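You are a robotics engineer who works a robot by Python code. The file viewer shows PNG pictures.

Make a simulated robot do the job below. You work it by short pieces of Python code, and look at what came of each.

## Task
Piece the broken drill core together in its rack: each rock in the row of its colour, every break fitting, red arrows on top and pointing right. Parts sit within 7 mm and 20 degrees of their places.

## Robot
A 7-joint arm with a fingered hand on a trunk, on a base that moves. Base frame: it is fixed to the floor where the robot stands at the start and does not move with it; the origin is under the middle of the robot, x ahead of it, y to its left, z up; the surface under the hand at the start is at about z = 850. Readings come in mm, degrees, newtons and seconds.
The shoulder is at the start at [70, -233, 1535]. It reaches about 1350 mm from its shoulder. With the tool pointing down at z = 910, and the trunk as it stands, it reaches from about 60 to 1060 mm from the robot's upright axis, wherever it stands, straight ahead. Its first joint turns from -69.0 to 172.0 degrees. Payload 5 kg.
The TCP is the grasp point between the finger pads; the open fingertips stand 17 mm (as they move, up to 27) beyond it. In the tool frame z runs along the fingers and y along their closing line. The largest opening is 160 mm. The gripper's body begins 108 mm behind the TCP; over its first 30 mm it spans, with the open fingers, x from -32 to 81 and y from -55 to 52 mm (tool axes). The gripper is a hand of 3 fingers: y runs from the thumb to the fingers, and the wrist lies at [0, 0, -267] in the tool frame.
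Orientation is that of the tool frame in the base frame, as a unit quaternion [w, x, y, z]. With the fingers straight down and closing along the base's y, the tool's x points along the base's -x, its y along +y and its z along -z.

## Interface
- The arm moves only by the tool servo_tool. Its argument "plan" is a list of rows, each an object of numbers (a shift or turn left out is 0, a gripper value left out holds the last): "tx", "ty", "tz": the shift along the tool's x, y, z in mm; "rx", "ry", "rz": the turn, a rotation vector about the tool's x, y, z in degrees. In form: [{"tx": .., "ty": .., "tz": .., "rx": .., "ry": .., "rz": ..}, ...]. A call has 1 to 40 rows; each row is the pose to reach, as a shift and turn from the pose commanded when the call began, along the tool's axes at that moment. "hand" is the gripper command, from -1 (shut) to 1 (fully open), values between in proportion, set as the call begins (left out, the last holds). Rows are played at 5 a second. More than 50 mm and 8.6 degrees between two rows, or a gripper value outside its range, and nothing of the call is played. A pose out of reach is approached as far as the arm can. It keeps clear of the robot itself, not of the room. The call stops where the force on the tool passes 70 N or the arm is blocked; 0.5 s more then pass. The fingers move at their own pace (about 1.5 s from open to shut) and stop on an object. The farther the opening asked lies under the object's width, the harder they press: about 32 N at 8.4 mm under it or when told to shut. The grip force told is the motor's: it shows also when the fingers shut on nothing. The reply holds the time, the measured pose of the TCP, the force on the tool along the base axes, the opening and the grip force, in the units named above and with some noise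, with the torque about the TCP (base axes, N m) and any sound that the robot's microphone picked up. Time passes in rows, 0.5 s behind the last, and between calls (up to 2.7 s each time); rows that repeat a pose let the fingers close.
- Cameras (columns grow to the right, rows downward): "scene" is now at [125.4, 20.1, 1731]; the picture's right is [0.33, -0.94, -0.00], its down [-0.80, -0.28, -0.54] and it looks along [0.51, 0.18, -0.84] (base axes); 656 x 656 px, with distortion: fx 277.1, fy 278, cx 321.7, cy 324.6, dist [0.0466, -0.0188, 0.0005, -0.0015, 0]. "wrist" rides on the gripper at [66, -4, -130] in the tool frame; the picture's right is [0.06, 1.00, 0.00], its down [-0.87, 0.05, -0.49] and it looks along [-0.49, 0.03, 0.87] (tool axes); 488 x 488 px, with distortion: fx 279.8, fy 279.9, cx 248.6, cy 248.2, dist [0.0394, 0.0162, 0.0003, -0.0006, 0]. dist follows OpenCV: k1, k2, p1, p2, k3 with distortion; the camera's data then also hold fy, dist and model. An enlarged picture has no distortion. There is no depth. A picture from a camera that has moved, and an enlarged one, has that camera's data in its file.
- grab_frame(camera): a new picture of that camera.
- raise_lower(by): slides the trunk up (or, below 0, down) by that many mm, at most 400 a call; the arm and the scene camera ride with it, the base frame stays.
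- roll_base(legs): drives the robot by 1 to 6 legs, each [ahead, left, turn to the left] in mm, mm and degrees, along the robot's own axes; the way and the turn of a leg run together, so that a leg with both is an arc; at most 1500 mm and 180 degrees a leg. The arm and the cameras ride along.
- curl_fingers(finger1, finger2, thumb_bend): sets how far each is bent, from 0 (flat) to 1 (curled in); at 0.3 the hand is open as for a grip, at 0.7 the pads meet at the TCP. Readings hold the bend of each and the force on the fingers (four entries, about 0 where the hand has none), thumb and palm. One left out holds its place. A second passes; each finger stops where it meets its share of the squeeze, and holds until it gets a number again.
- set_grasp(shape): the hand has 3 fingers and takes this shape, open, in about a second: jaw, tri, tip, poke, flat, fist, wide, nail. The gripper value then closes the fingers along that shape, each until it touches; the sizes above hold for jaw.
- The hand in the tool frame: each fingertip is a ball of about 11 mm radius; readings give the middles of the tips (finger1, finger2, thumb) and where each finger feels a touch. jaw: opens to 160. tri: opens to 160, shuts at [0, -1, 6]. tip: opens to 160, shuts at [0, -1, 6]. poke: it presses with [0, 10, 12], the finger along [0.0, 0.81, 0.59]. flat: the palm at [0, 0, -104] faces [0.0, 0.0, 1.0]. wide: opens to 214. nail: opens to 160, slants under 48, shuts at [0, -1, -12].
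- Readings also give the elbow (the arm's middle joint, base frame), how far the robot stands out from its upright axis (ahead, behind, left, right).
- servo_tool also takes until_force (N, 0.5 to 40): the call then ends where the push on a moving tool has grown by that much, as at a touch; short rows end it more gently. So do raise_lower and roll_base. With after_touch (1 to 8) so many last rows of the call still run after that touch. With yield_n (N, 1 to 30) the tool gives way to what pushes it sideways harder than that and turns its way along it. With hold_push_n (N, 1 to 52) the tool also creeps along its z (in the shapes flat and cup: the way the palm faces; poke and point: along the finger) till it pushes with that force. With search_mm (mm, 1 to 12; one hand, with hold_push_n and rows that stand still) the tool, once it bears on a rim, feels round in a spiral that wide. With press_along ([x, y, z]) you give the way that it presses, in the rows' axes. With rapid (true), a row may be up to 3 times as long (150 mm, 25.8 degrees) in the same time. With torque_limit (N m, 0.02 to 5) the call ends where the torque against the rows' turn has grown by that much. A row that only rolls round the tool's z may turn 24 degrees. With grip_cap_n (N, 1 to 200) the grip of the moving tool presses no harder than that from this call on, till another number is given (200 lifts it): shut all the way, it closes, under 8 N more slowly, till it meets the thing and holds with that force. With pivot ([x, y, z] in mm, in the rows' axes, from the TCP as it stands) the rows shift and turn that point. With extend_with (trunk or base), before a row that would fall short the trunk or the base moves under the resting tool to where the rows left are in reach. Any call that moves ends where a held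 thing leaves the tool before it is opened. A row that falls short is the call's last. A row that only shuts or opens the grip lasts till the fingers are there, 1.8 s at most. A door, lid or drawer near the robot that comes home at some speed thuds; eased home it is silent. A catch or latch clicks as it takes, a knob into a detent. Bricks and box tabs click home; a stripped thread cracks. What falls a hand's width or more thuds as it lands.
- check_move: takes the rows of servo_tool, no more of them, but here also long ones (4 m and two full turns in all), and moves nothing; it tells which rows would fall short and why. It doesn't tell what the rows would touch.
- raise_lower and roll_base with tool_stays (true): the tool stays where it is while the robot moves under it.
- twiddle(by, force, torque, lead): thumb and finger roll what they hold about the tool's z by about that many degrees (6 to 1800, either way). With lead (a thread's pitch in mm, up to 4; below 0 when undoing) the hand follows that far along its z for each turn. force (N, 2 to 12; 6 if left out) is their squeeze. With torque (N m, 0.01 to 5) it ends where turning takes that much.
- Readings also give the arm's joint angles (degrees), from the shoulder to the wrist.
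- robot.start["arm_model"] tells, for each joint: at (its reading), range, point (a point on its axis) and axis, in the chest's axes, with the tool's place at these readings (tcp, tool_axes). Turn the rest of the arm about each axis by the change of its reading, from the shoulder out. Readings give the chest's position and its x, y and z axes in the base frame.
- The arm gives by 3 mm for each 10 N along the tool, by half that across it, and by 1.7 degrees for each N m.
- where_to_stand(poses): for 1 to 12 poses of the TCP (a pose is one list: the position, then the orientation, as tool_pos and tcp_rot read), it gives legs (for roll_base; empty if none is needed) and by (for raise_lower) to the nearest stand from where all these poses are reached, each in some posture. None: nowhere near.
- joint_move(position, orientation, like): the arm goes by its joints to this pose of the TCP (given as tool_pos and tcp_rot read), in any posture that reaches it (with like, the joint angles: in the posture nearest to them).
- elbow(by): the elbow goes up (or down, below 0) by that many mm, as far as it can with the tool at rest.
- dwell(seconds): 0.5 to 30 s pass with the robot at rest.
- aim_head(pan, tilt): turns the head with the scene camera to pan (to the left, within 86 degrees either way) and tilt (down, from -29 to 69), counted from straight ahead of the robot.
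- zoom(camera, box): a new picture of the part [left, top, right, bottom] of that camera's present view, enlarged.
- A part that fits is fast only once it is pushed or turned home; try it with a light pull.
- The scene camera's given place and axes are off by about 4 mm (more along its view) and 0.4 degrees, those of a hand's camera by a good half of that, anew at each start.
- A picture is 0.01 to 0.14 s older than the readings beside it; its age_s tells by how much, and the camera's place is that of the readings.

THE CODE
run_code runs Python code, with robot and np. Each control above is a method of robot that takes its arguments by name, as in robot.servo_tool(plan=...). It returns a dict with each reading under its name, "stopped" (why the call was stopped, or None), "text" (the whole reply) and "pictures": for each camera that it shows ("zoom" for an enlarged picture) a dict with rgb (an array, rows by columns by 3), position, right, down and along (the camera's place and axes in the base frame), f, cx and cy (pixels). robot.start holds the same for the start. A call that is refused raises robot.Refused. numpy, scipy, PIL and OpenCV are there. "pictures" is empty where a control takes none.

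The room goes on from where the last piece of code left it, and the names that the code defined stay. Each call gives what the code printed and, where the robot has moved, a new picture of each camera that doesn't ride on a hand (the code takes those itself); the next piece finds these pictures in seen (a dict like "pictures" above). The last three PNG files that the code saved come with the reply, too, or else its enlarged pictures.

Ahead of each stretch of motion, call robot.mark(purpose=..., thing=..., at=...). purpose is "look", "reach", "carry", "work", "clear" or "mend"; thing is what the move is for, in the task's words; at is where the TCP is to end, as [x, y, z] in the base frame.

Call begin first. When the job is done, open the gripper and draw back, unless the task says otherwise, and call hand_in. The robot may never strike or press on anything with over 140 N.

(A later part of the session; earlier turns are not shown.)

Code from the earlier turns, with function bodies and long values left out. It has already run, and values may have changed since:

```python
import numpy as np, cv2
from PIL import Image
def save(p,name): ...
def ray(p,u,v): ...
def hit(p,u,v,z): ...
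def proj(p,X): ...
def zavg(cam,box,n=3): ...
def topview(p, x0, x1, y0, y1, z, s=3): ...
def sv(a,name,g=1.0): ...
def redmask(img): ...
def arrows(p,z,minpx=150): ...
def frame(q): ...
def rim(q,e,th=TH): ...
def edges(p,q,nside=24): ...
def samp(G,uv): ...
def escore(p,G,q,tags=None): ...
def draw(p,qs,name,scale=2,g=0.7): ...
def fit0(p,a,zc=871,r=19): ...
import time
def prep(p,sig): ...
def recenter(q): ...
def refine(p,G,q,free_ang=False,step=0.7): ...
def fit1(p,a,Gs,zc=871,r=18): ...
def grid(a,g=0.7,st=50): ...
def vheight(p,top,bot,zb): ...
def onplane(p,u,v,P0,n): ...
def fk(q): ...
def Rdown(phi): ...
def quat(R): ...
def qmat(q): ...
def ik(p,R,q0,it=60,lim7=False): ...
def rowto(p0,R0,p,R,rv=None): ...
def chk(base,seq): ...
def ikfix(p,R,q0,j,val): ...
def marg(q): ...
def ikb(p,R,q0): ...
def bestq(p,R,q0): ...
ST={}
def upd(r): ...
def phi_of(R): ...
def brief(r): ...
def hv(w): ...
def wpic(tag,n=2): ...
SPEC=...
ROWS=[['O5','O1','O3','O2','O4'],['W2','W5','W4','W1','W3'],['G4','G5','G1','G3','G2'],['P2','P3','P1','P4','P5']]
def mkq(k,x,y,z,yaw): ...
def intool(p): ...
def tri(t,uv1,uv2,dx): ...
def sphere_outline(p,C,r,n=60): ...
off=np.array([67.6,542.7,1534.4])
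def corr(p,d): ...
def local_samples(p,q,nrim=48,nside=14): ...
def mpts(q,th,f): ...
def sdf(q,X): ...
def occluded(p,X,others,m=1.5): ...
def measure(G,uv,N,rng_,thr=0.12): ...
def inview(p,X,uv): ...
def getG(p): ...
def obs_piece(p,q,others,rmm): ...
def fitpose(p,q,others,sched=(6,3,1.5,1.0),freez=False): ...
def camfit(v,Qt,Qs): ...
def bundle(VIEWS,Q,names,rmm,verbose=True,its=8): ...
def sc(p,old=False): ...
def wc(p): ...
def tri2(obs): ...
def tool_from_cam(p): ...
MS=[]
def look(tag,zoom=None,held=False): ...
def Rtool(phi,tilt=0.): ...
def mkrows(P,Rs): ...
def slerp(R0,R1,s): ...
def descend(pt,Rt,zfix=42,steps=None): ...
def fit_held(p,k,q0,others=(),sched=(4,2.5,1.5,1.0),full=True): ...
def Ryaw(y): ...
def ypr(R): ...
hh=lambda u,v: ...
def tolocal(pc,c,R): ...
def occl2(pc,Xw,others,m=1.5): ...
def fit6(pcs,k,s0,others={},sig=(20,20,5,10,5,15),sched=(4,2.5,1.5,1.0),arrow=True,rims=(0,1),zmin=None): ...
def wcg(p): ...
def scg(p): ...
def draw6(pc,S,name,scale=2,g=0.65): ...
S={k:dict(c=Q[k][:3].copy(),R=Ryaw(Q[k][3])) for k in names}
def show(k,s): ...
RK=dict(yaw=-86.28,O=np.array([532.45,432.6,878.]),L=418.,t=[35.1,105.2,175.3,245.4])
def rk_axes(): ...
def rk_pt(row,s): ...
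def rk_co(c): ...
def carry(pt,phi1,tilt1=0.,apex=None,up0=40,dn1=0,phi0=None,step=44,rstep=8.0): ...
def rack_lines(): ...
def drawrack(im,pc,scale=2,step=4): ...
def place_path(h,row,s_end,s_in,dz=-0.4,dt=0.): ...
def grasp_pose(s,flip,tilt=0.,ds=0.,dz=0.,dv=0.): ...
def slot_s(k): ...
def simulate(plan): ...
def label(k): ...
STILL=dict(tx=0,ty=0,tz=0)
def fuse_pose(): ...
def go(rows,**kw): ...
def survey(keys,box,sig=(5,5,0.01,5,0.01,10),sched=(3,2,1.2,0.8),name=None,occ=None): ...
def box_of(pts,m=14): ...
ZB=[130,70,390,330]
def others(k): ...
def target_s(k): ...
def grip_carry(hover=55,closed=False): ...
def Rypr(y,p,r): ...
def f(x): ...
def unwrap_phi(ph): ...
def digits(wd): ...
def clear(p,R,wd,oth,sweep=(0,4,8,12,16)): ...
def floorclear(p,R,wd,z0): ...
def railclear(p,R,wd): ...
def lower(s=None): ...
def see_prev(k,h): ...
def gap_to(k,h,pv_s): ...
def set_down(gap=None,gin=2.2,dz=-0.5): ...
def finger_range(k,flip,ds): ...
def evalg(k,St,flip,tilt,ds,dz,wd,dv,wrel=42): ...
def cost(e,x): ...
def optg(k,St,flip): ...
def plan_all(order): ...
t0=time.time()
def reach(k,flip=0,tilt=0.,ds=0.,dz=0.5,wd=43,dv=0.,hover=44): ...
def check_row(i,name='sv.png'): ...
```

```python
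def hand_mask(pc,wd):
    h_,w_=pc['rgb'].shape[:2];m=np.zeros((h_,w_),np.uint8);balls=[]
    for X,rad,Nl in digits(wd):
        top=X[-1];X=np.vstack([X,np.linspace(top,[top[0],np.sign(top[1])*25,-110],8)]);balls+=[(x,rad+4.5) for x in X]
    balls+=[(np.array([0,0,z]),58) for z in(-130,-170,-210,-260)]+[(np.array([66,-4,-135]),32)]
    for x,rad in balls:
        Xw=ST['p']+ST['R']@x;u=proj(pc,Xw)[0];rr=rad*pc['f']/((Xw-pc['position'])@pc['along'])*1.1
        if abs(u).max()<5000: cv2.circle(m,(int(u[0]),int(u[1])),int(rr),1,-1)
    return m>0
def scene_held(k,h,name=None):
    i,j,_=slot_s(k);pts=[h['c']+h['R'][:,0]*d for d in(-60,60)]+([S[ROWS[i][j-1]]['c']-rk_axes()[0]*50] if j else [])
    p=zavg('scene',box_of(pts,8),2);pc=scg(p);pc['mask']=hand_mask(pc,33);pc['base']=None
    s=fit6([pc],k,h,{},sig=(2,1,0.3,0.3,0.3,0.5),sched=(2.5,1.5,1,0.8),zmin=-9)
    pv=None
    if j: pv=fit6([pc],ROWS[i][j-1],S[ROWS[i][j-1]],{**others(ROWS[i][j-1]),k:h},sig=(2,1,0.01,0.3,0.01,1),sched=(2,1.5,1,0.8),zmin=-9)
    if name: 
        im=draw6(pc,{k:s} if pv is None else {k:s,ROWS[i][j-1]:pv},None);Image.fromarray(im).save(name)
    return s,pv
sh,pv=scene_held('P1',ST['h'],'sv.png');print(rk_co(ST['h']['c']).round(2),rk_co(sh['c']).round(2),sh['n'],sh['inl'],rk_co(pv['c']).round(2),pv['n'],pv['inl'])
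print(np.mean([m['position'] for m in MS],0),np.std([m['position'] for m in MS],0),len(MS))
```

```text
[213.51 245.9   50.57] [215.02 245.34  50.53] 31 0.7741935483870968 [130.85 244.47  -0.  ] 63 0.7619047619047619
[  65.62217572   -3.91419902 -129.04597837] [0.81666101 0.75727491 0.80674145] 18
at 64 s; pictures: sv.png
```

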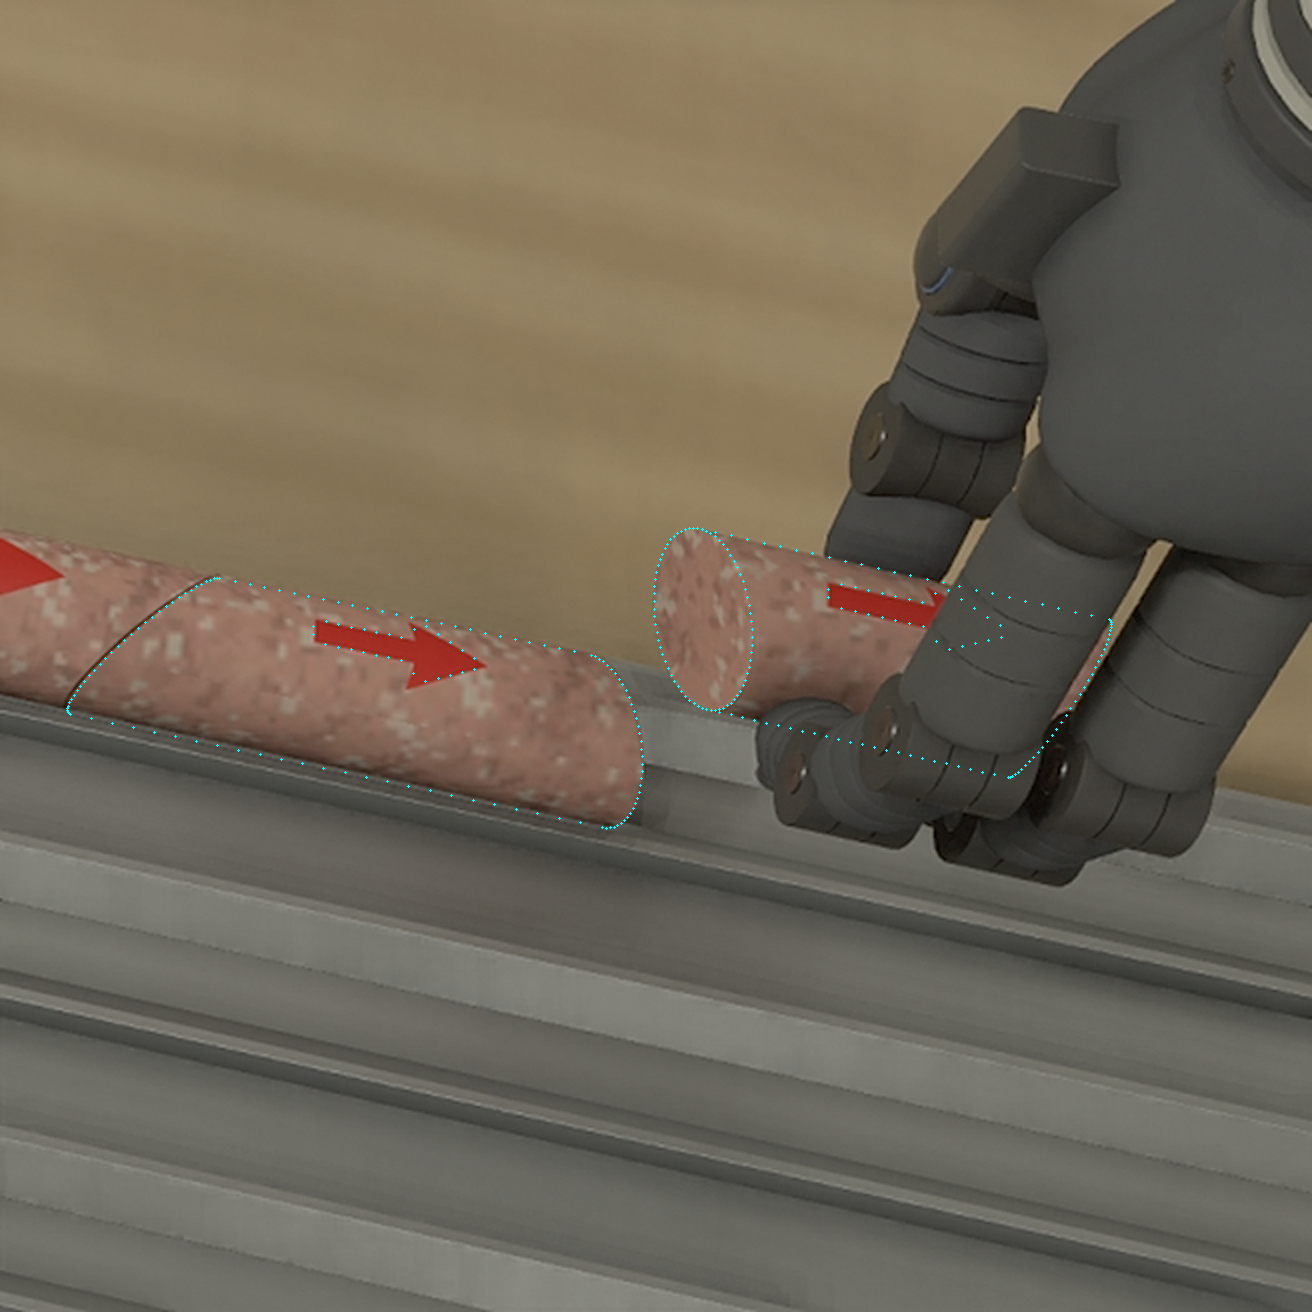

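```python
def set_down(gap=None,gin=2.4,dz=-1.1):
    k=ST['G']['k'];h=ST['h'];i,j,_=slot_s(k);es,et=rk_axes();tc=RK['t'][i]
    zt=ST['r']['tool_pos'][2]-ST['p'][2]+0.6;h=dict(h);h['c']=h['c']+[0,0,0.4*zt]
    hs,pv=scene_held(k,h);cw,cs_=rk_co(h['c']),rk_co(hs['c'])
    print('held: wrist',cw.round(2),'scene',cs_.round(2),hs['n'],round(hs['inl'],2),'' if pv is None else ('prev',rk_co(pv['c']).round(2),pv['n'],round(pv['inl'],2)))
    good=hs['n']>=14 and hs['inl']>0.55 and abs(cs_[0]-cw[0])<3
    if j:
        assert pv is not None and np.linalg.norm(pv['c']-S[ROWS[i][j-1]]['c'])<1.5,'previous piece moved?'
        pv=dict(c=(pv['c']+S[ROWS[i][j-1]]['c'])/2,R=Ryaw(RK['yaw']))
    s_now=0.75*cs_[0]+0.25*(cw[0]+SOFF) if good else cw[0]+SOFF
    t_now=0.5*(cw[1]+cs_[1]+TOFF) if good else cw[1]
    if gap is None: gap=1.5 if j==0 else -0.2
    if j:
        pc_=rk_co(pv['c']);dtp=np.clip(pc_[1]+TOFF-tc,-0.8,0.8);s_end=pc_[0]+(SPEC[ROWS[i][j-1]][2]+SPEC[k][2])/2+gap+(0.5*dtp-dtp)*np.tan(np.radians(SPEC[k][0]));dt=0.5*dtp
    else: s_end=gap+SPEC[k][2]/2;dt=0
    s_in=s_end+gin
    if j==4:
        slack=RK['L']-(s_end-gap+SPEC[k][2]/2);s_in=s_end-gap+slack/2;print('slack',round(slack,2));assert slack>2.4
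    cnow=RK['O']+es*s_now+et*t_now+[0,0,cw[2]]
    Hc=ST['R'].T@(ST['h']['c']-ST['p']);HR=ST['R'].T@h['R'];Rt=Ryaw(RK['yaw'])@HR.T
    at=lambda s,z:ST['h']['c']+(rk_pt(i,s)+et*dt+[0,0,z]-cnow)-Rt@Hc
    p0,R0=ST['p'],ST['R'];H=p0[2]-at(s_in,0)[2]
    zs=[H-(H-38)*0.35,H-(H-38)*0.8,36,28,20,13,7,3.2];cs=[.45,.9,1,1,1,1,1,1]
    P=[np.r_[p0[:2]+(at(s_in,z)-p0)[:2]*c,at(s_in,z)[2]] for z,c in zip(zs,cs)];Rs=[slerp(R0,Rt,c) for c in cs]
    P+=[at(s_in+(s_end-s_in)*0.6,1.3),at(s_end,0.5),at(s_end,dz)];Rs+=[Rt]*3
    r=go(mkrows(P,Rs))
    w=look(k+'set',zoom=ZB,held=True);z=dict(wcg(ST['wz']));z['mask']=None
    h=fit6([z],k,dict(c=ST['p']+ST['R']@Hc,R=ST['R']@HR),sig=(3,3,0.7,3,2,10),sched=(2,1.5,1));ST['h']=h;show('set '+k,h)
    h0=dict(h);h0['c']=h['c']*[1,1,0]+[0,0,878.3];hs,pv2=scene_held(k,h0,'sv.png')
    print('rack wrist',rk_co(h['c']).round(2),'scene',rk_co(hs['c']).round(2),hs['n'],'aim s',round(s_end,2),'' if pv2 is None else ('prev',rk_co(pv2['c']).round(2)),'in tool',(ST['R'].T@(h['c']-ST['p'])).round(2),'tilt',np.degrees(np.arcsin(-ST['R'][2,1])).round(1),r['finger forces'])
    sv(cv2.resize(ST['w']['rgb'],None,fx=2,fy=2,interpolation=cv2.INTER_CUBIC),'set.png',0.65)
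    S[k]=dict(c=h['c']*[1,1,0]+[0,0,878]+es*SOFF*0.5,R=Ryaw(RK['yaw']))
    assert rk_co(h['c'])[2]<2.6 and abs(ypr(h['R'])[1])<2,'not seated'
    return r
SOFF=0.8;TOFF=0.5
r=set_down()
```

```text
held: wrist [213.51 245.9   51.16] scene [214.84 245.01  51.09] 30 0.83 ('prev', array([130.82, 244.42,   0.  ]), 63, 0.78)
t 66.7 pos [789.9, 235.9, 885.3] phi -85.54 z [-0.0055 -0.003 ] F [0.1, -1.2, 4.2] w 30.9 g 20.4 q [88.1, 40.5, -124.5, 95.6, -54.9, -4.8, -40.6] stop None
set P1 [790.47 236.14 878.02] ypr [-86.06   0.01   0.15] 105 0.053 0.91
rack wrist [212.79 244.72   0.02] scene [213.37 245.13   0.33] 31 aim s 212.95 ('prev', array([130.71, 244.41,   0.  ])) in tool [-0.98  0.02  6.13] tilt -0.4 [9.4, 9.5, 0.1, 0.1, 19.4, 0.0]
at 67 s; pictures: scene, sv.png, set.png
```

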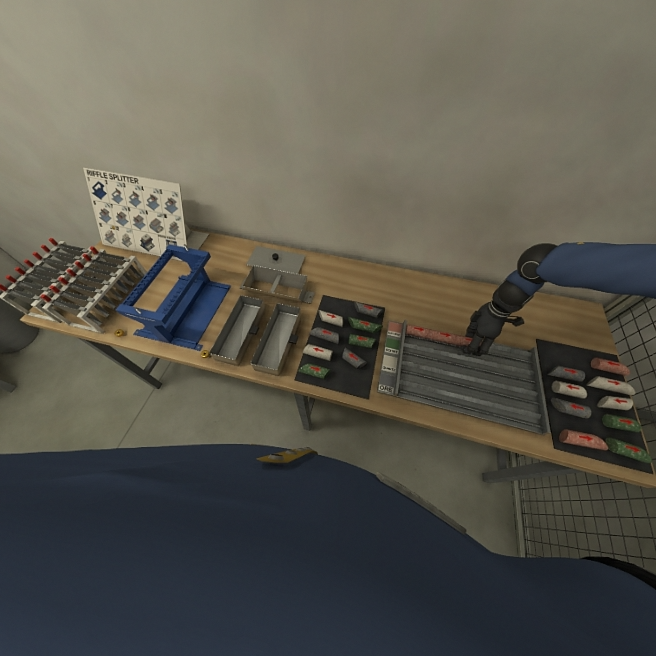

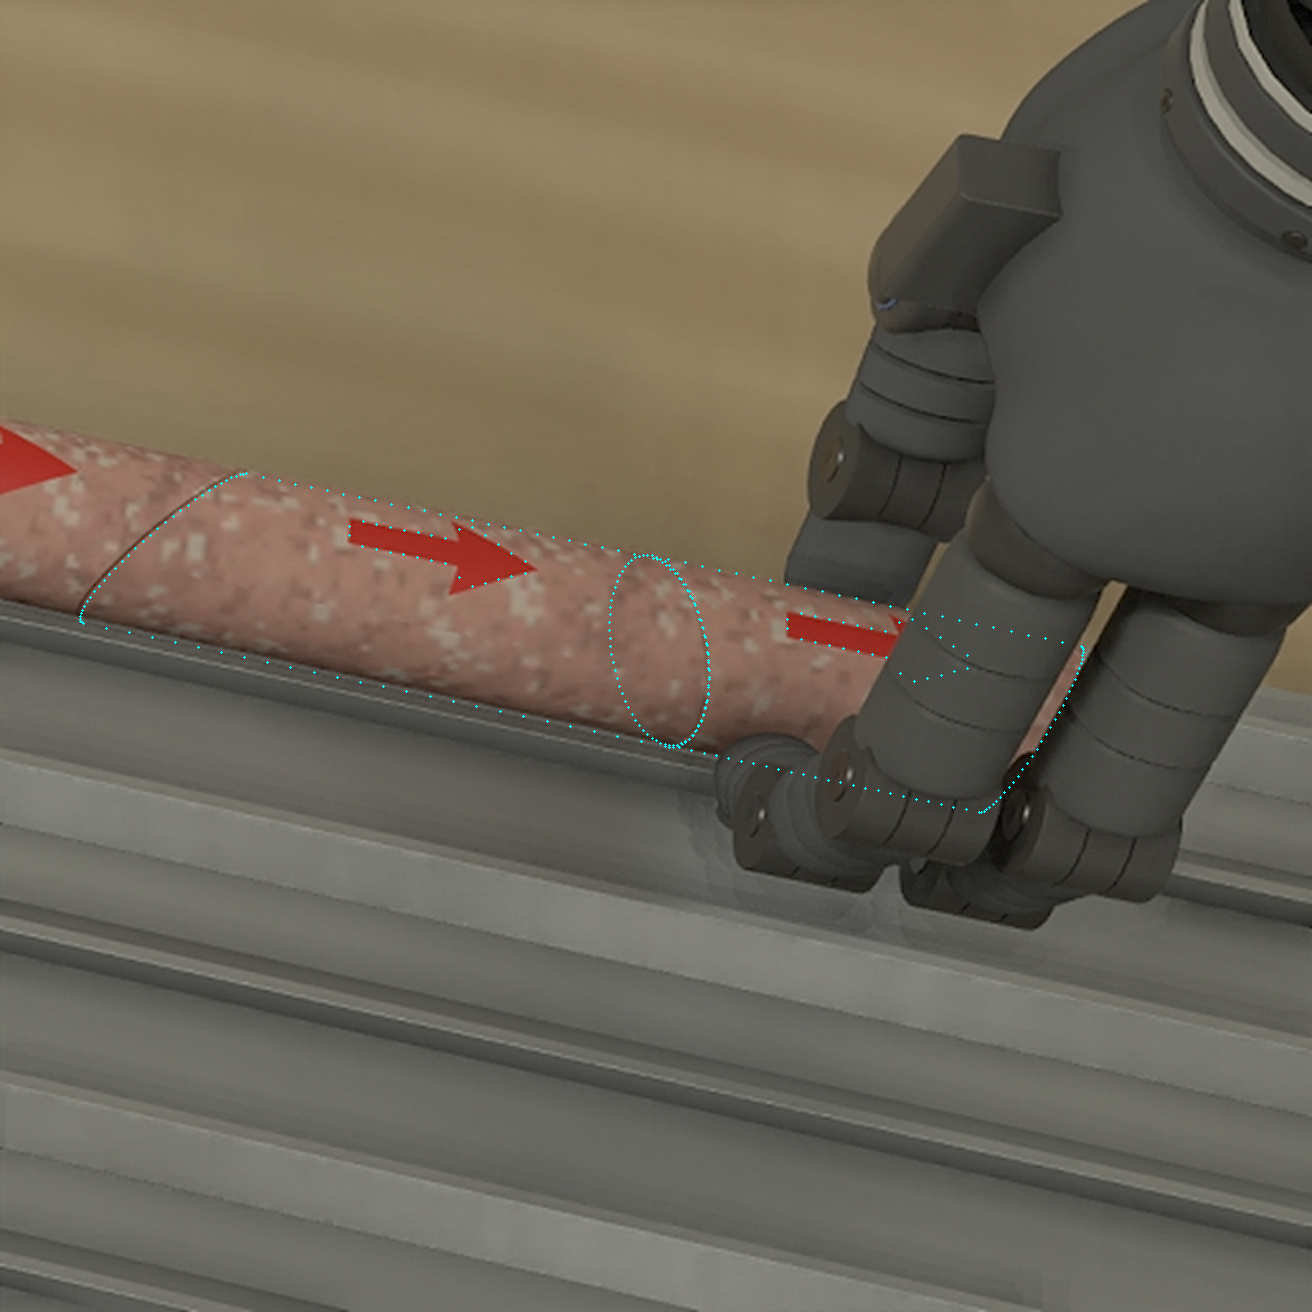

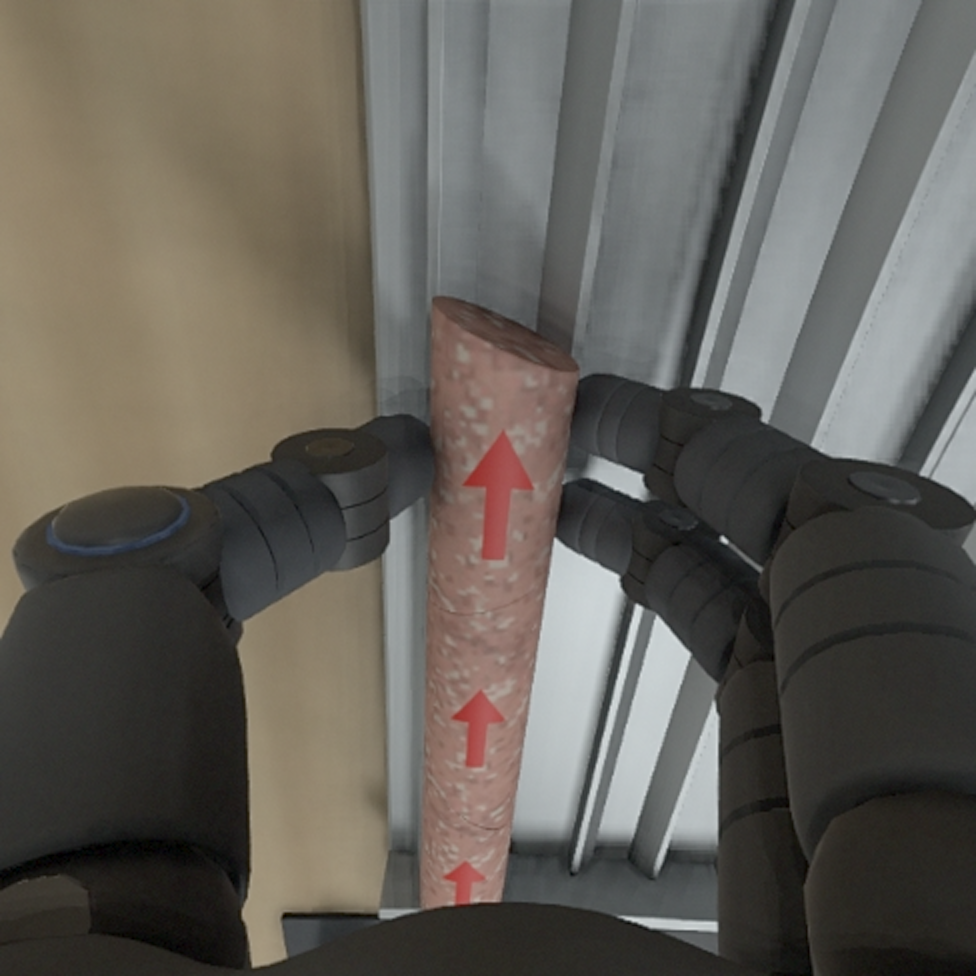

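```python
r=reach('P4',0,wd=44);print(r['elbow'],r['stands out']);r=lower();r=grip_carry()
```

```text
t 71.3 pos [572.2, -77.5, 918.7] phi -82.30 z [0.0011 0.0043] F [0.3, 0.2, 0.7] w 43.1 g 0.0 q [88.2, 80.6, -121.9, 108.0, -57.6, -10.4, -73.4] stop None
P2 poorly seen (35, 0.8571428571428571, array([ 42.5, 243.9,  -0. ]))
  P2 s 42.42 dt -0.34 yaw 0.0 roll 0.4 gap 2.42 55 0.89
  P3 s 130.85 dt -1.39 yaw 0.2 roll -3.0 gap 1.98 36 0.89
  P1 s 213.50 dt -0.94 yaw -0.0 roll -1.2 gap 0.25 56 0.84
[250.2, -238.0, 1514.9] [599.0, 280.0, 280.0, 876.0]
map P4 [575.27 -79.13 871.23] ypr [-82.14   0.     0.  ] None 0 0
seen P4 [575.34 -77.82 871.04] ypr [-82.15  -0.    -0.16] 74 0.064 0.95
t 73.8 pos [574.1, -79.4, 877.5] phi -81.89 z [ 0.0002 -0.0028] F [-0.2, -0.8, -0.1] w 43.1 g 0.2 q [84.5, 78.4, -122.5, 105.4, -53.4, -11.0, -74.4] stop None
in tool [-0.53 -1.01  6.71] want [ 0.  -0.7  6. ] roll -0.0 inl 0.96 fingerF [0.0, 0.1, 0.0, 0.0, 0.0, 0.0] None
t 77.6 pos [795.0, 152.5, 938.9] phi -86.03 z [-0.0042 -0.0016] F [0.2, 0.1, -3.5] w 32.0 g 20.1 q [85.4, 50.5, -112.7, 95.9, -64.4, -5.8, -49.3] stop None
touch [[15.2, 17.8, 5.6], [-15.5, 18.1, 6.0], [-0.6, -18.0, 3.9]]
held P4 [795.32 154.01 931.67] ypr [-86.48   0.27   2.38] 101 0.077 0.92
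in tool [-1.26  0.03  6.49] rack [295.06 244.24  53.67]
at 78 s; pictures: scene, sv.png, low.png, w.png
```

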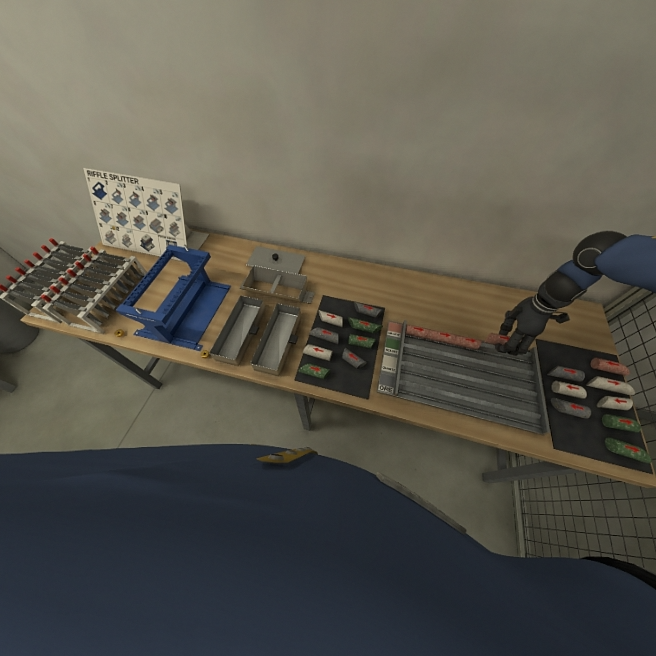

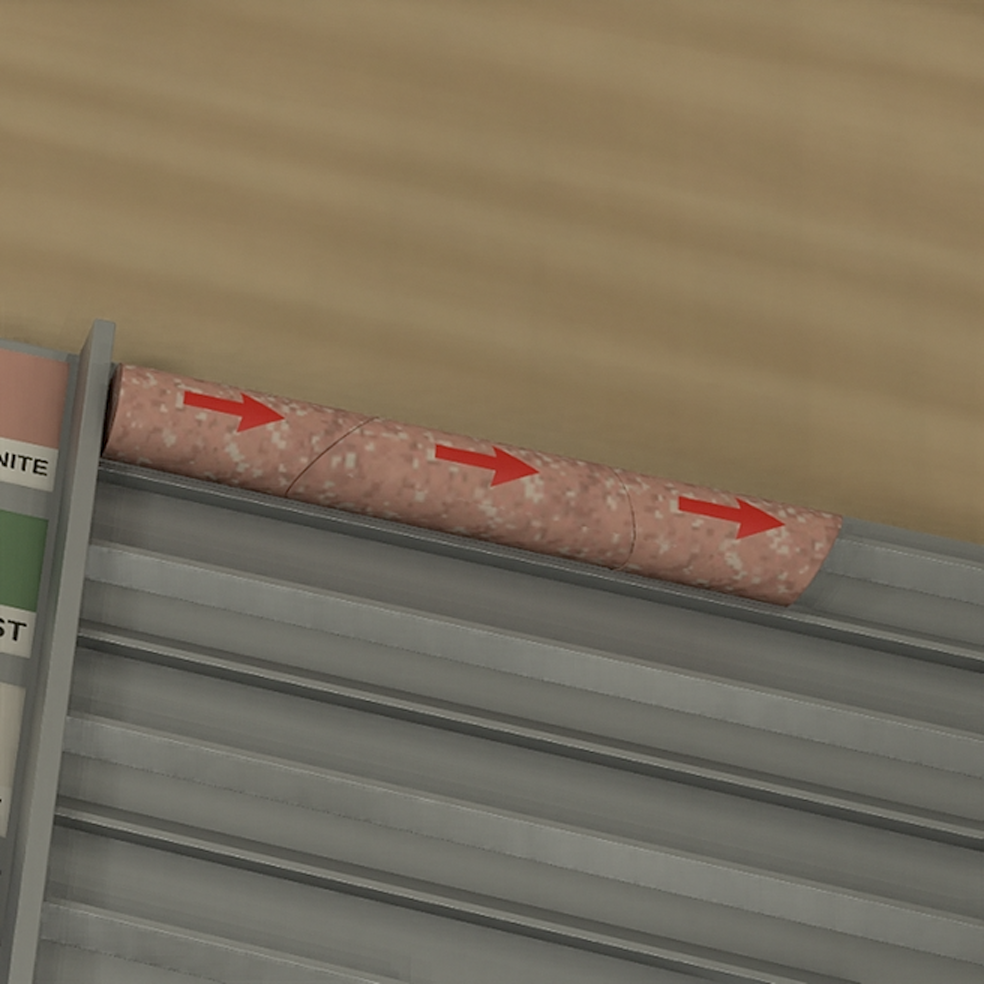

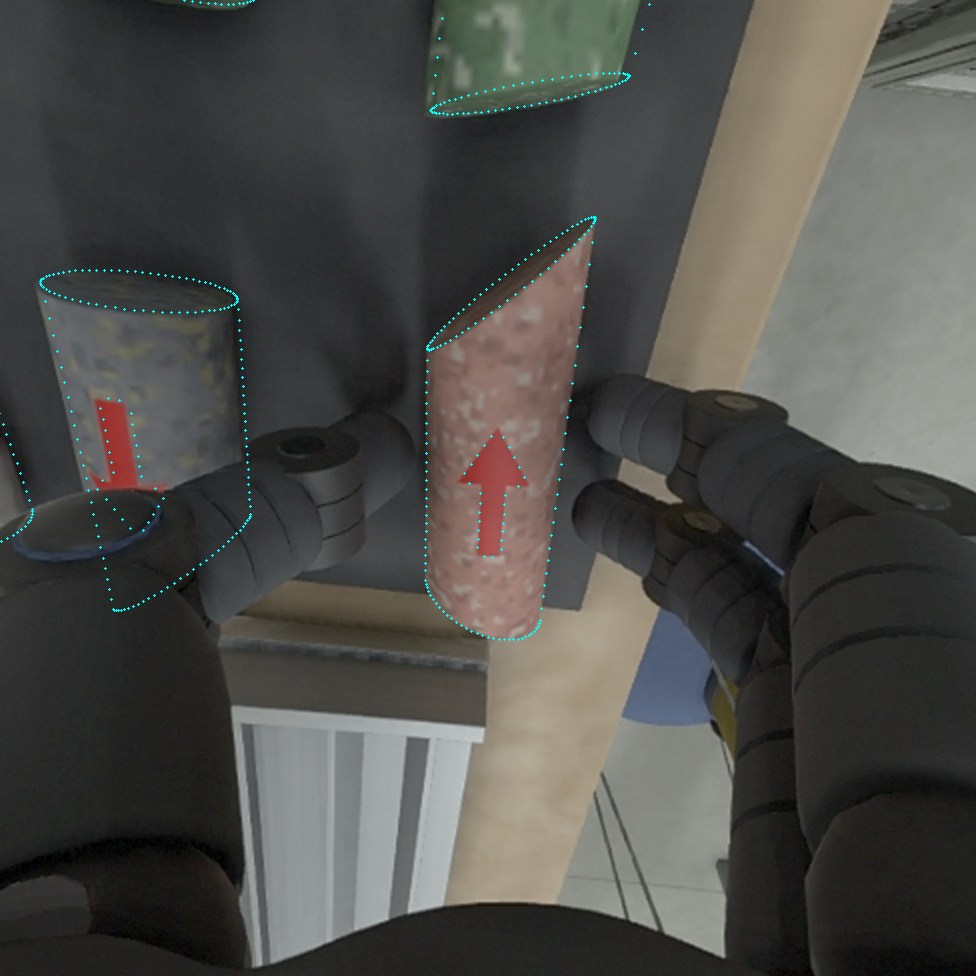

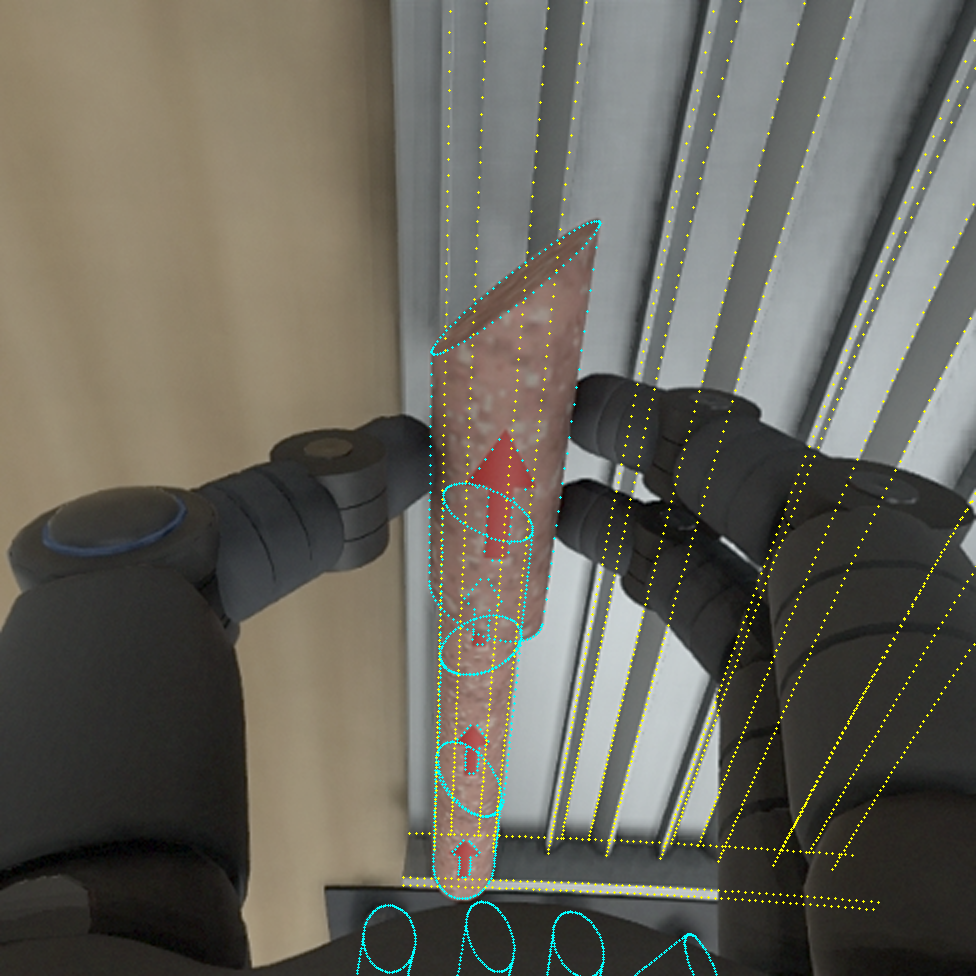

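```python
fz=zavg('scene',[470,440,600,570],1);P0=robot.start['pictures']['scene']
sv(cv2.resize(fz['rgb'],None,fx=1.5,fy=1.5),'f1.png',0.6)
im=cv2.resize(np.clip(255*(P0['rgb']/255.)**0.6,0,255).astype(np.uint8)[0:656,330:656],None,fx=2,fy=2,interpolation=cv2.INTER_CUBIC);Image.fromarray(im).save('f0.png')
```

```text
at 78 s; pictures: f1.png, f0.png
```

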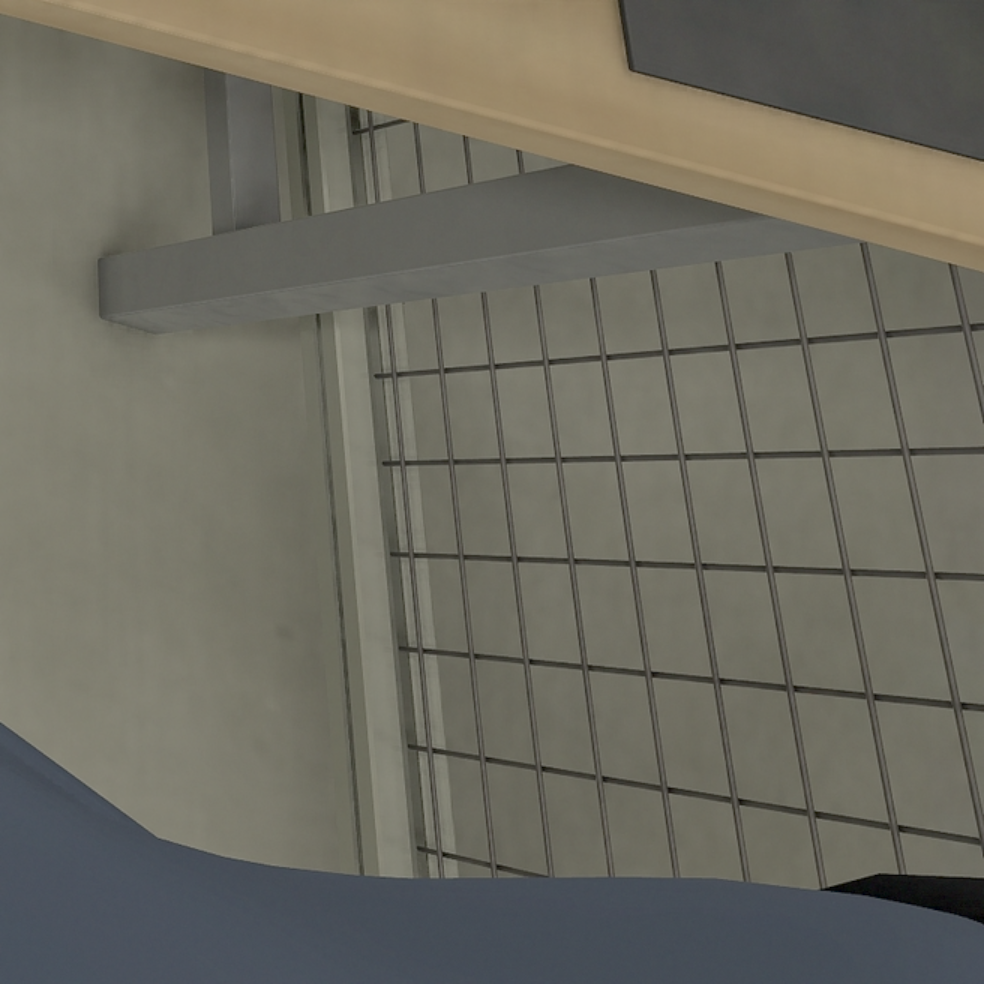

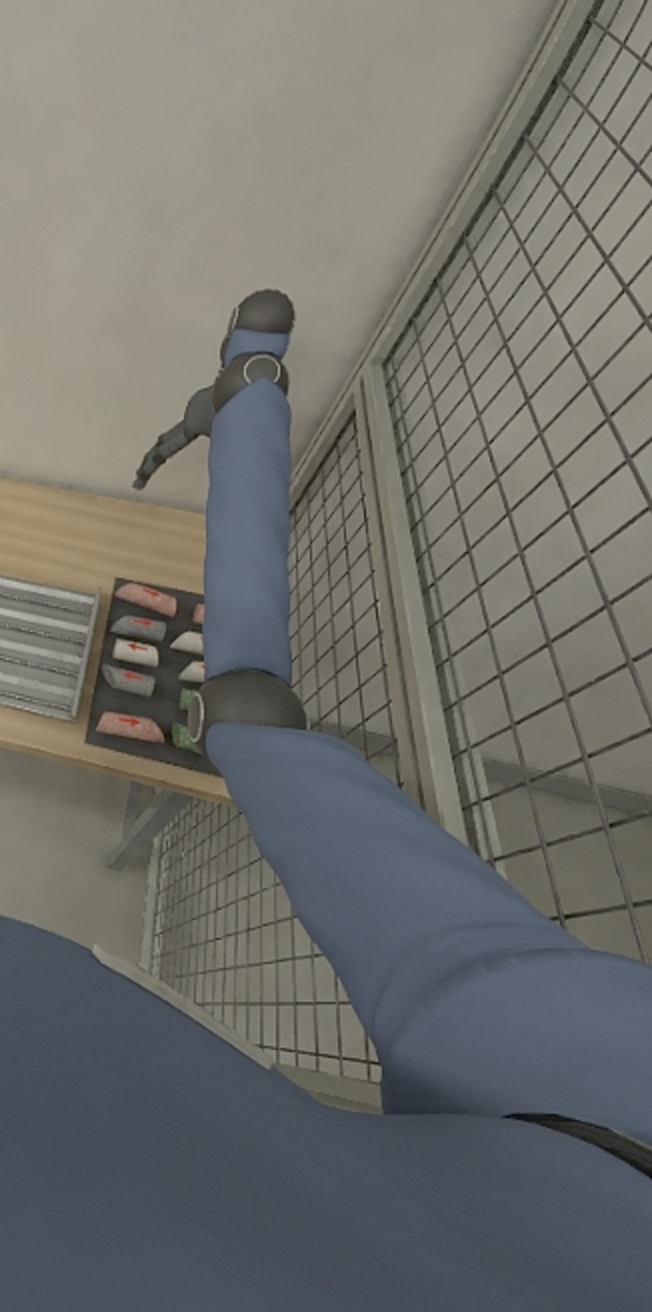

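```python
pf=sc(fz);A=hit(pf,318/1.5,320/1.5,0);B=hit(pf,358/1.5,870/1.5,0);print('foot',A.round(0),B.round(0))
p0c=sc(P0,True);g=lambda u,v:(330+u/2,v/2)
print('foot from start',hit(p0c,*g(151,860),0).round(0),hit(p0c,*g(139,960),0).round(0))
d=(A-B)/np.linalg.norm(A-B);nf=np.array([-d[1],d[0],0])
print('mid rail',[onplane(p0c,*g(*uv),A,nf).round(0) for uv in[(366,385),(430,800),(385,370),(462,835)]],'post',[onplane(p0c,*g(*uv),A,nf).round(0) for uv in[(270,1065),(380,1085),(300,1100)]])
print('mesh points',[onplane(pf,u/1.5,v/1.5,A-nf*20,nf).round(0) for u,v in[(375,376),(383,463),(391,553),(443,372),(492,367),(545,362),(884,335),(907,452)]])
for k in('G5','G4','W5','W4','P5'):
    q,m=bestq(S[k]['c']+[0,0,50]-off,Rdown(-86),[88,80,-122,100,-57,-10,-80]);e=fk(q)[2][3]+off;print(k,q.round(0),e.round(0),'to fence foot line',round((e-A)@nf))
print('P4',round((np.array([250,-238,1515])-A)@nf))
```

```text
foot [ 612. -354.    0.] [ 297. -373.    0.]
foot from start [ 627. -324.    0.] [ 363. -336.    0.]
mid rail [array([1225., -317., 1128.]), array([ 456., -363., 1139.]), array([1188., -320., 1178.]), array([ 410., -366., 1174.])] post [array([ 198., -379.,  744.]), array([ 200., -379., 1006.]), array([ 168., -380.,  831.])]
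mesh points [array([ 582., -376.,   28.]), array([ 529., -379.,   28.]), array([ 477., -382.,   29.]), array([ 581., -376.,  105.]), array([ 582., -376.,  156.]), array([ 582., -376.,  208.]), array([ 582., -376.,  476.]), array([ 529., -379.,  476.])]
G5 [  86.   83. -119.   95.  -57.   -3.  -83.] [ 230. -241. 1512.] to fence foot line 135
G4 [  87.   75. -120.   87.  -57.    1.  -82.] [ 302. -223. 1510.] to fence foot line 149
W5 [  87.   69. -120.   79.  -57.    5.  -82.] [ 359. -201. 1507.] to fence foot line 168
W4 [  86.   63. -120.   72.  -57.    9.  -82.] [ 413. -173. 1501.] to fence foot line 192
P5 [  85.   55. -121.   58.  -58.   15.  -85.] [ 476. -129. 1487.] to fence foot line 233
P4 137
at 78 s; pictures: none, as the robot has not moved
```

```python
r=set_down()
```

```text
held: wrist [295.06 244.24  54.2 ] scene [295.82 243.49  54.13] 37 0.84 ('prev', array([213.62, 244.44,  -0.02]), 58, 0.84)
t 79.9 pos [795.6, 156.4, 885.7] phi -86.18 z [-0.0421 -0.0099] F [1.8, -1.9, 2.2] w 32.1 g 19.7 q [82.0, 47.2, -114.2, 90.5, -62.2, -4.8, -50.9] stop None
set P4 [796.98 156.07 879.74] ypr [-86.38   0.09  -0.18] 97 0.057 0.88
rack wrist [293.11 246.03   1.74] scene [293.78 245.18   0.25] 35 aim s 293.44 ('prev', array([213.62, 244.38,  -0.02])) in tool [-0.88 -0.09  6.16] tilt -2.5 [8.6, 9.1, 0.1, 0.0, 18.6, 0.0]
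at 80 s; pictures: scene, sv.png, set.png
```

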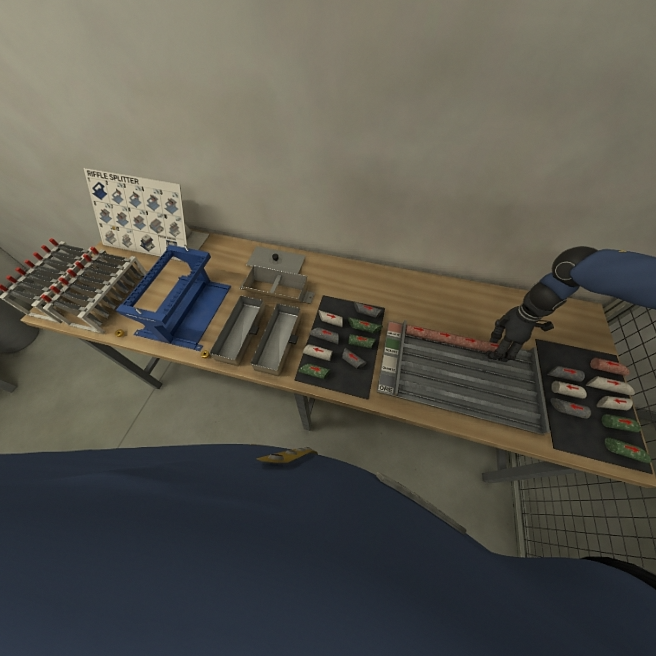

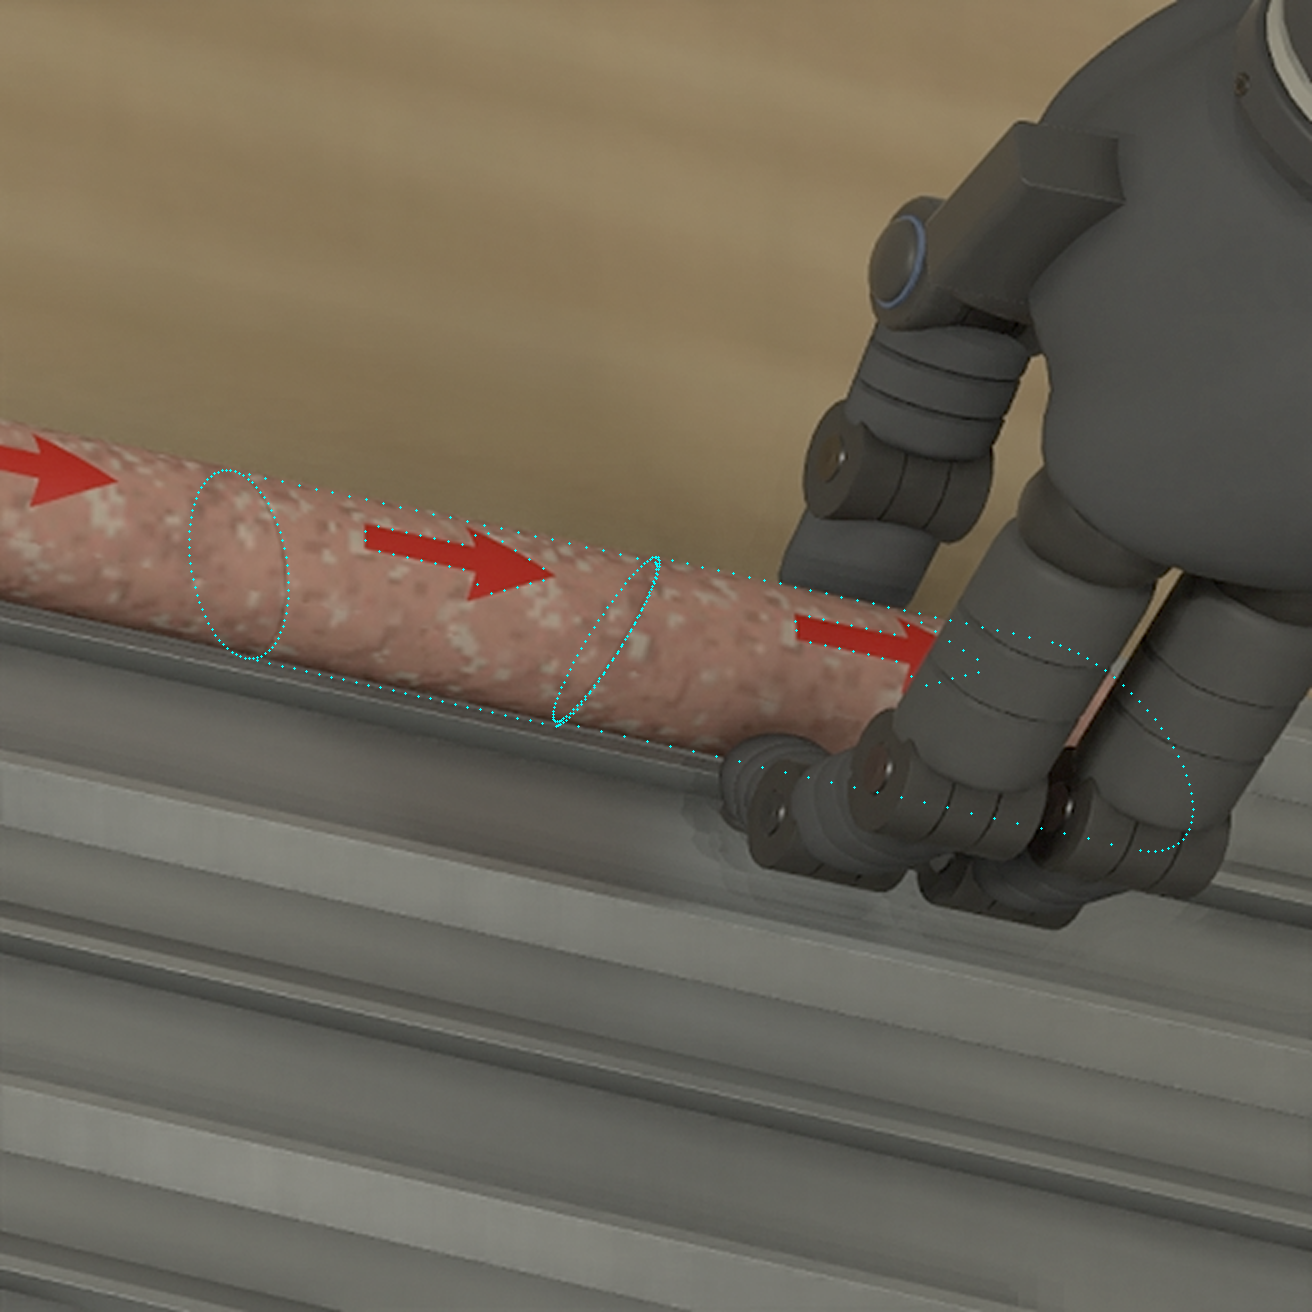

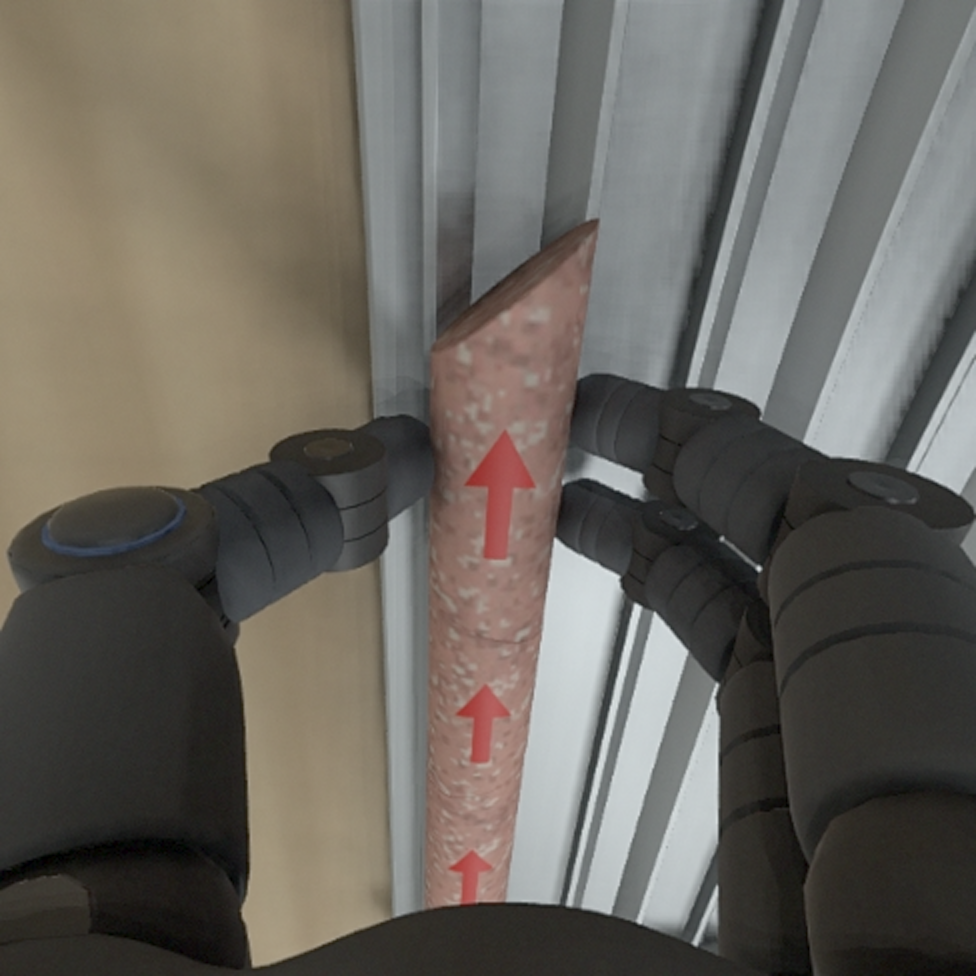

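```python
r=reach('P5',0,ds=4,wd=43.5);r=lower();r=grip_carry()
```

```text
t 87.7 pos [849.5, -189.4, 921.0] phi 93.08 z [ 0.0029 -0.0028] F [0.4, -0.1, 0.0] w 43.6 g 0.1 q [72.3, 57.6, -93.1, 58.2, -69.3, 0.9, 87.7] stop None
P2 poorly seen (33, 0.9090909090909091, array([ 42.6, 243.9,   0. ]))
  P2 s 42.42 dt -0.34 yaw 0.0 roll 0.4 gap 2.42 55 0.89
  P3 s 130.69 dt -1.35 yaw 0.1 roll -3.0 gap 1.71 39 0.92
  P1 s 213.07 dt -1.55 yaw 0.1 roll -3.8 gap -0.24 44 0.77
  P4 s 293.54 dt -0.70 yaw 0.1 roll -0.9 gap 0.19 61 0.93
map P5 [ 849.31 -193.54  871.23] ypr [93.01  0.    0.  ] None 0 0
seen P5 [ 850.22 -191.6   871.96] ypr [92.96 -0.   -0.12] 108 0.118 0.94
t 90.2 pos [850.6, -187.2, 877.0] phi 93.24 z [-0.0043  0.0013] F [-0.2, -0.2, 0.1] w 43.6 g 0.0 q [69.2, 55.2, -93.0, 53.9, -66.7, 1.8, 86.0] stop None
in tool [-3.72 -1.44  4.8 ] want [-4.  -0.7  6. ] roll -0.0 inl 0.96 fingerF [0.0, 0.0, 0.0, 0.1, 0.0, 0.0] None
t 97.0 pos [801.2, 67.6, 938.2] phi -86.11 z [-0.0056 -0.003 ] F [-0.1, 0.0, -1.7] w 31.8 g 20.0 q [85.6, 54.9, -113.3, 91.3, -63.4, -3.5, -57.7] stop None
touch [[14.9, 16.6, 5.9], [-14.5, 16.8, 6.1], [-0.4, -17.3, 4.1]]
held P5 [802.98  73.12 932.87] ypr [-86.34  -0.3    0.33] 106 0.06 0.89
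in tool [-3.61 -0.32  4.55] rack [376.27 246.63  54.87]
at 97 s; pictures: scene, sv.png, low.png, w.png
```

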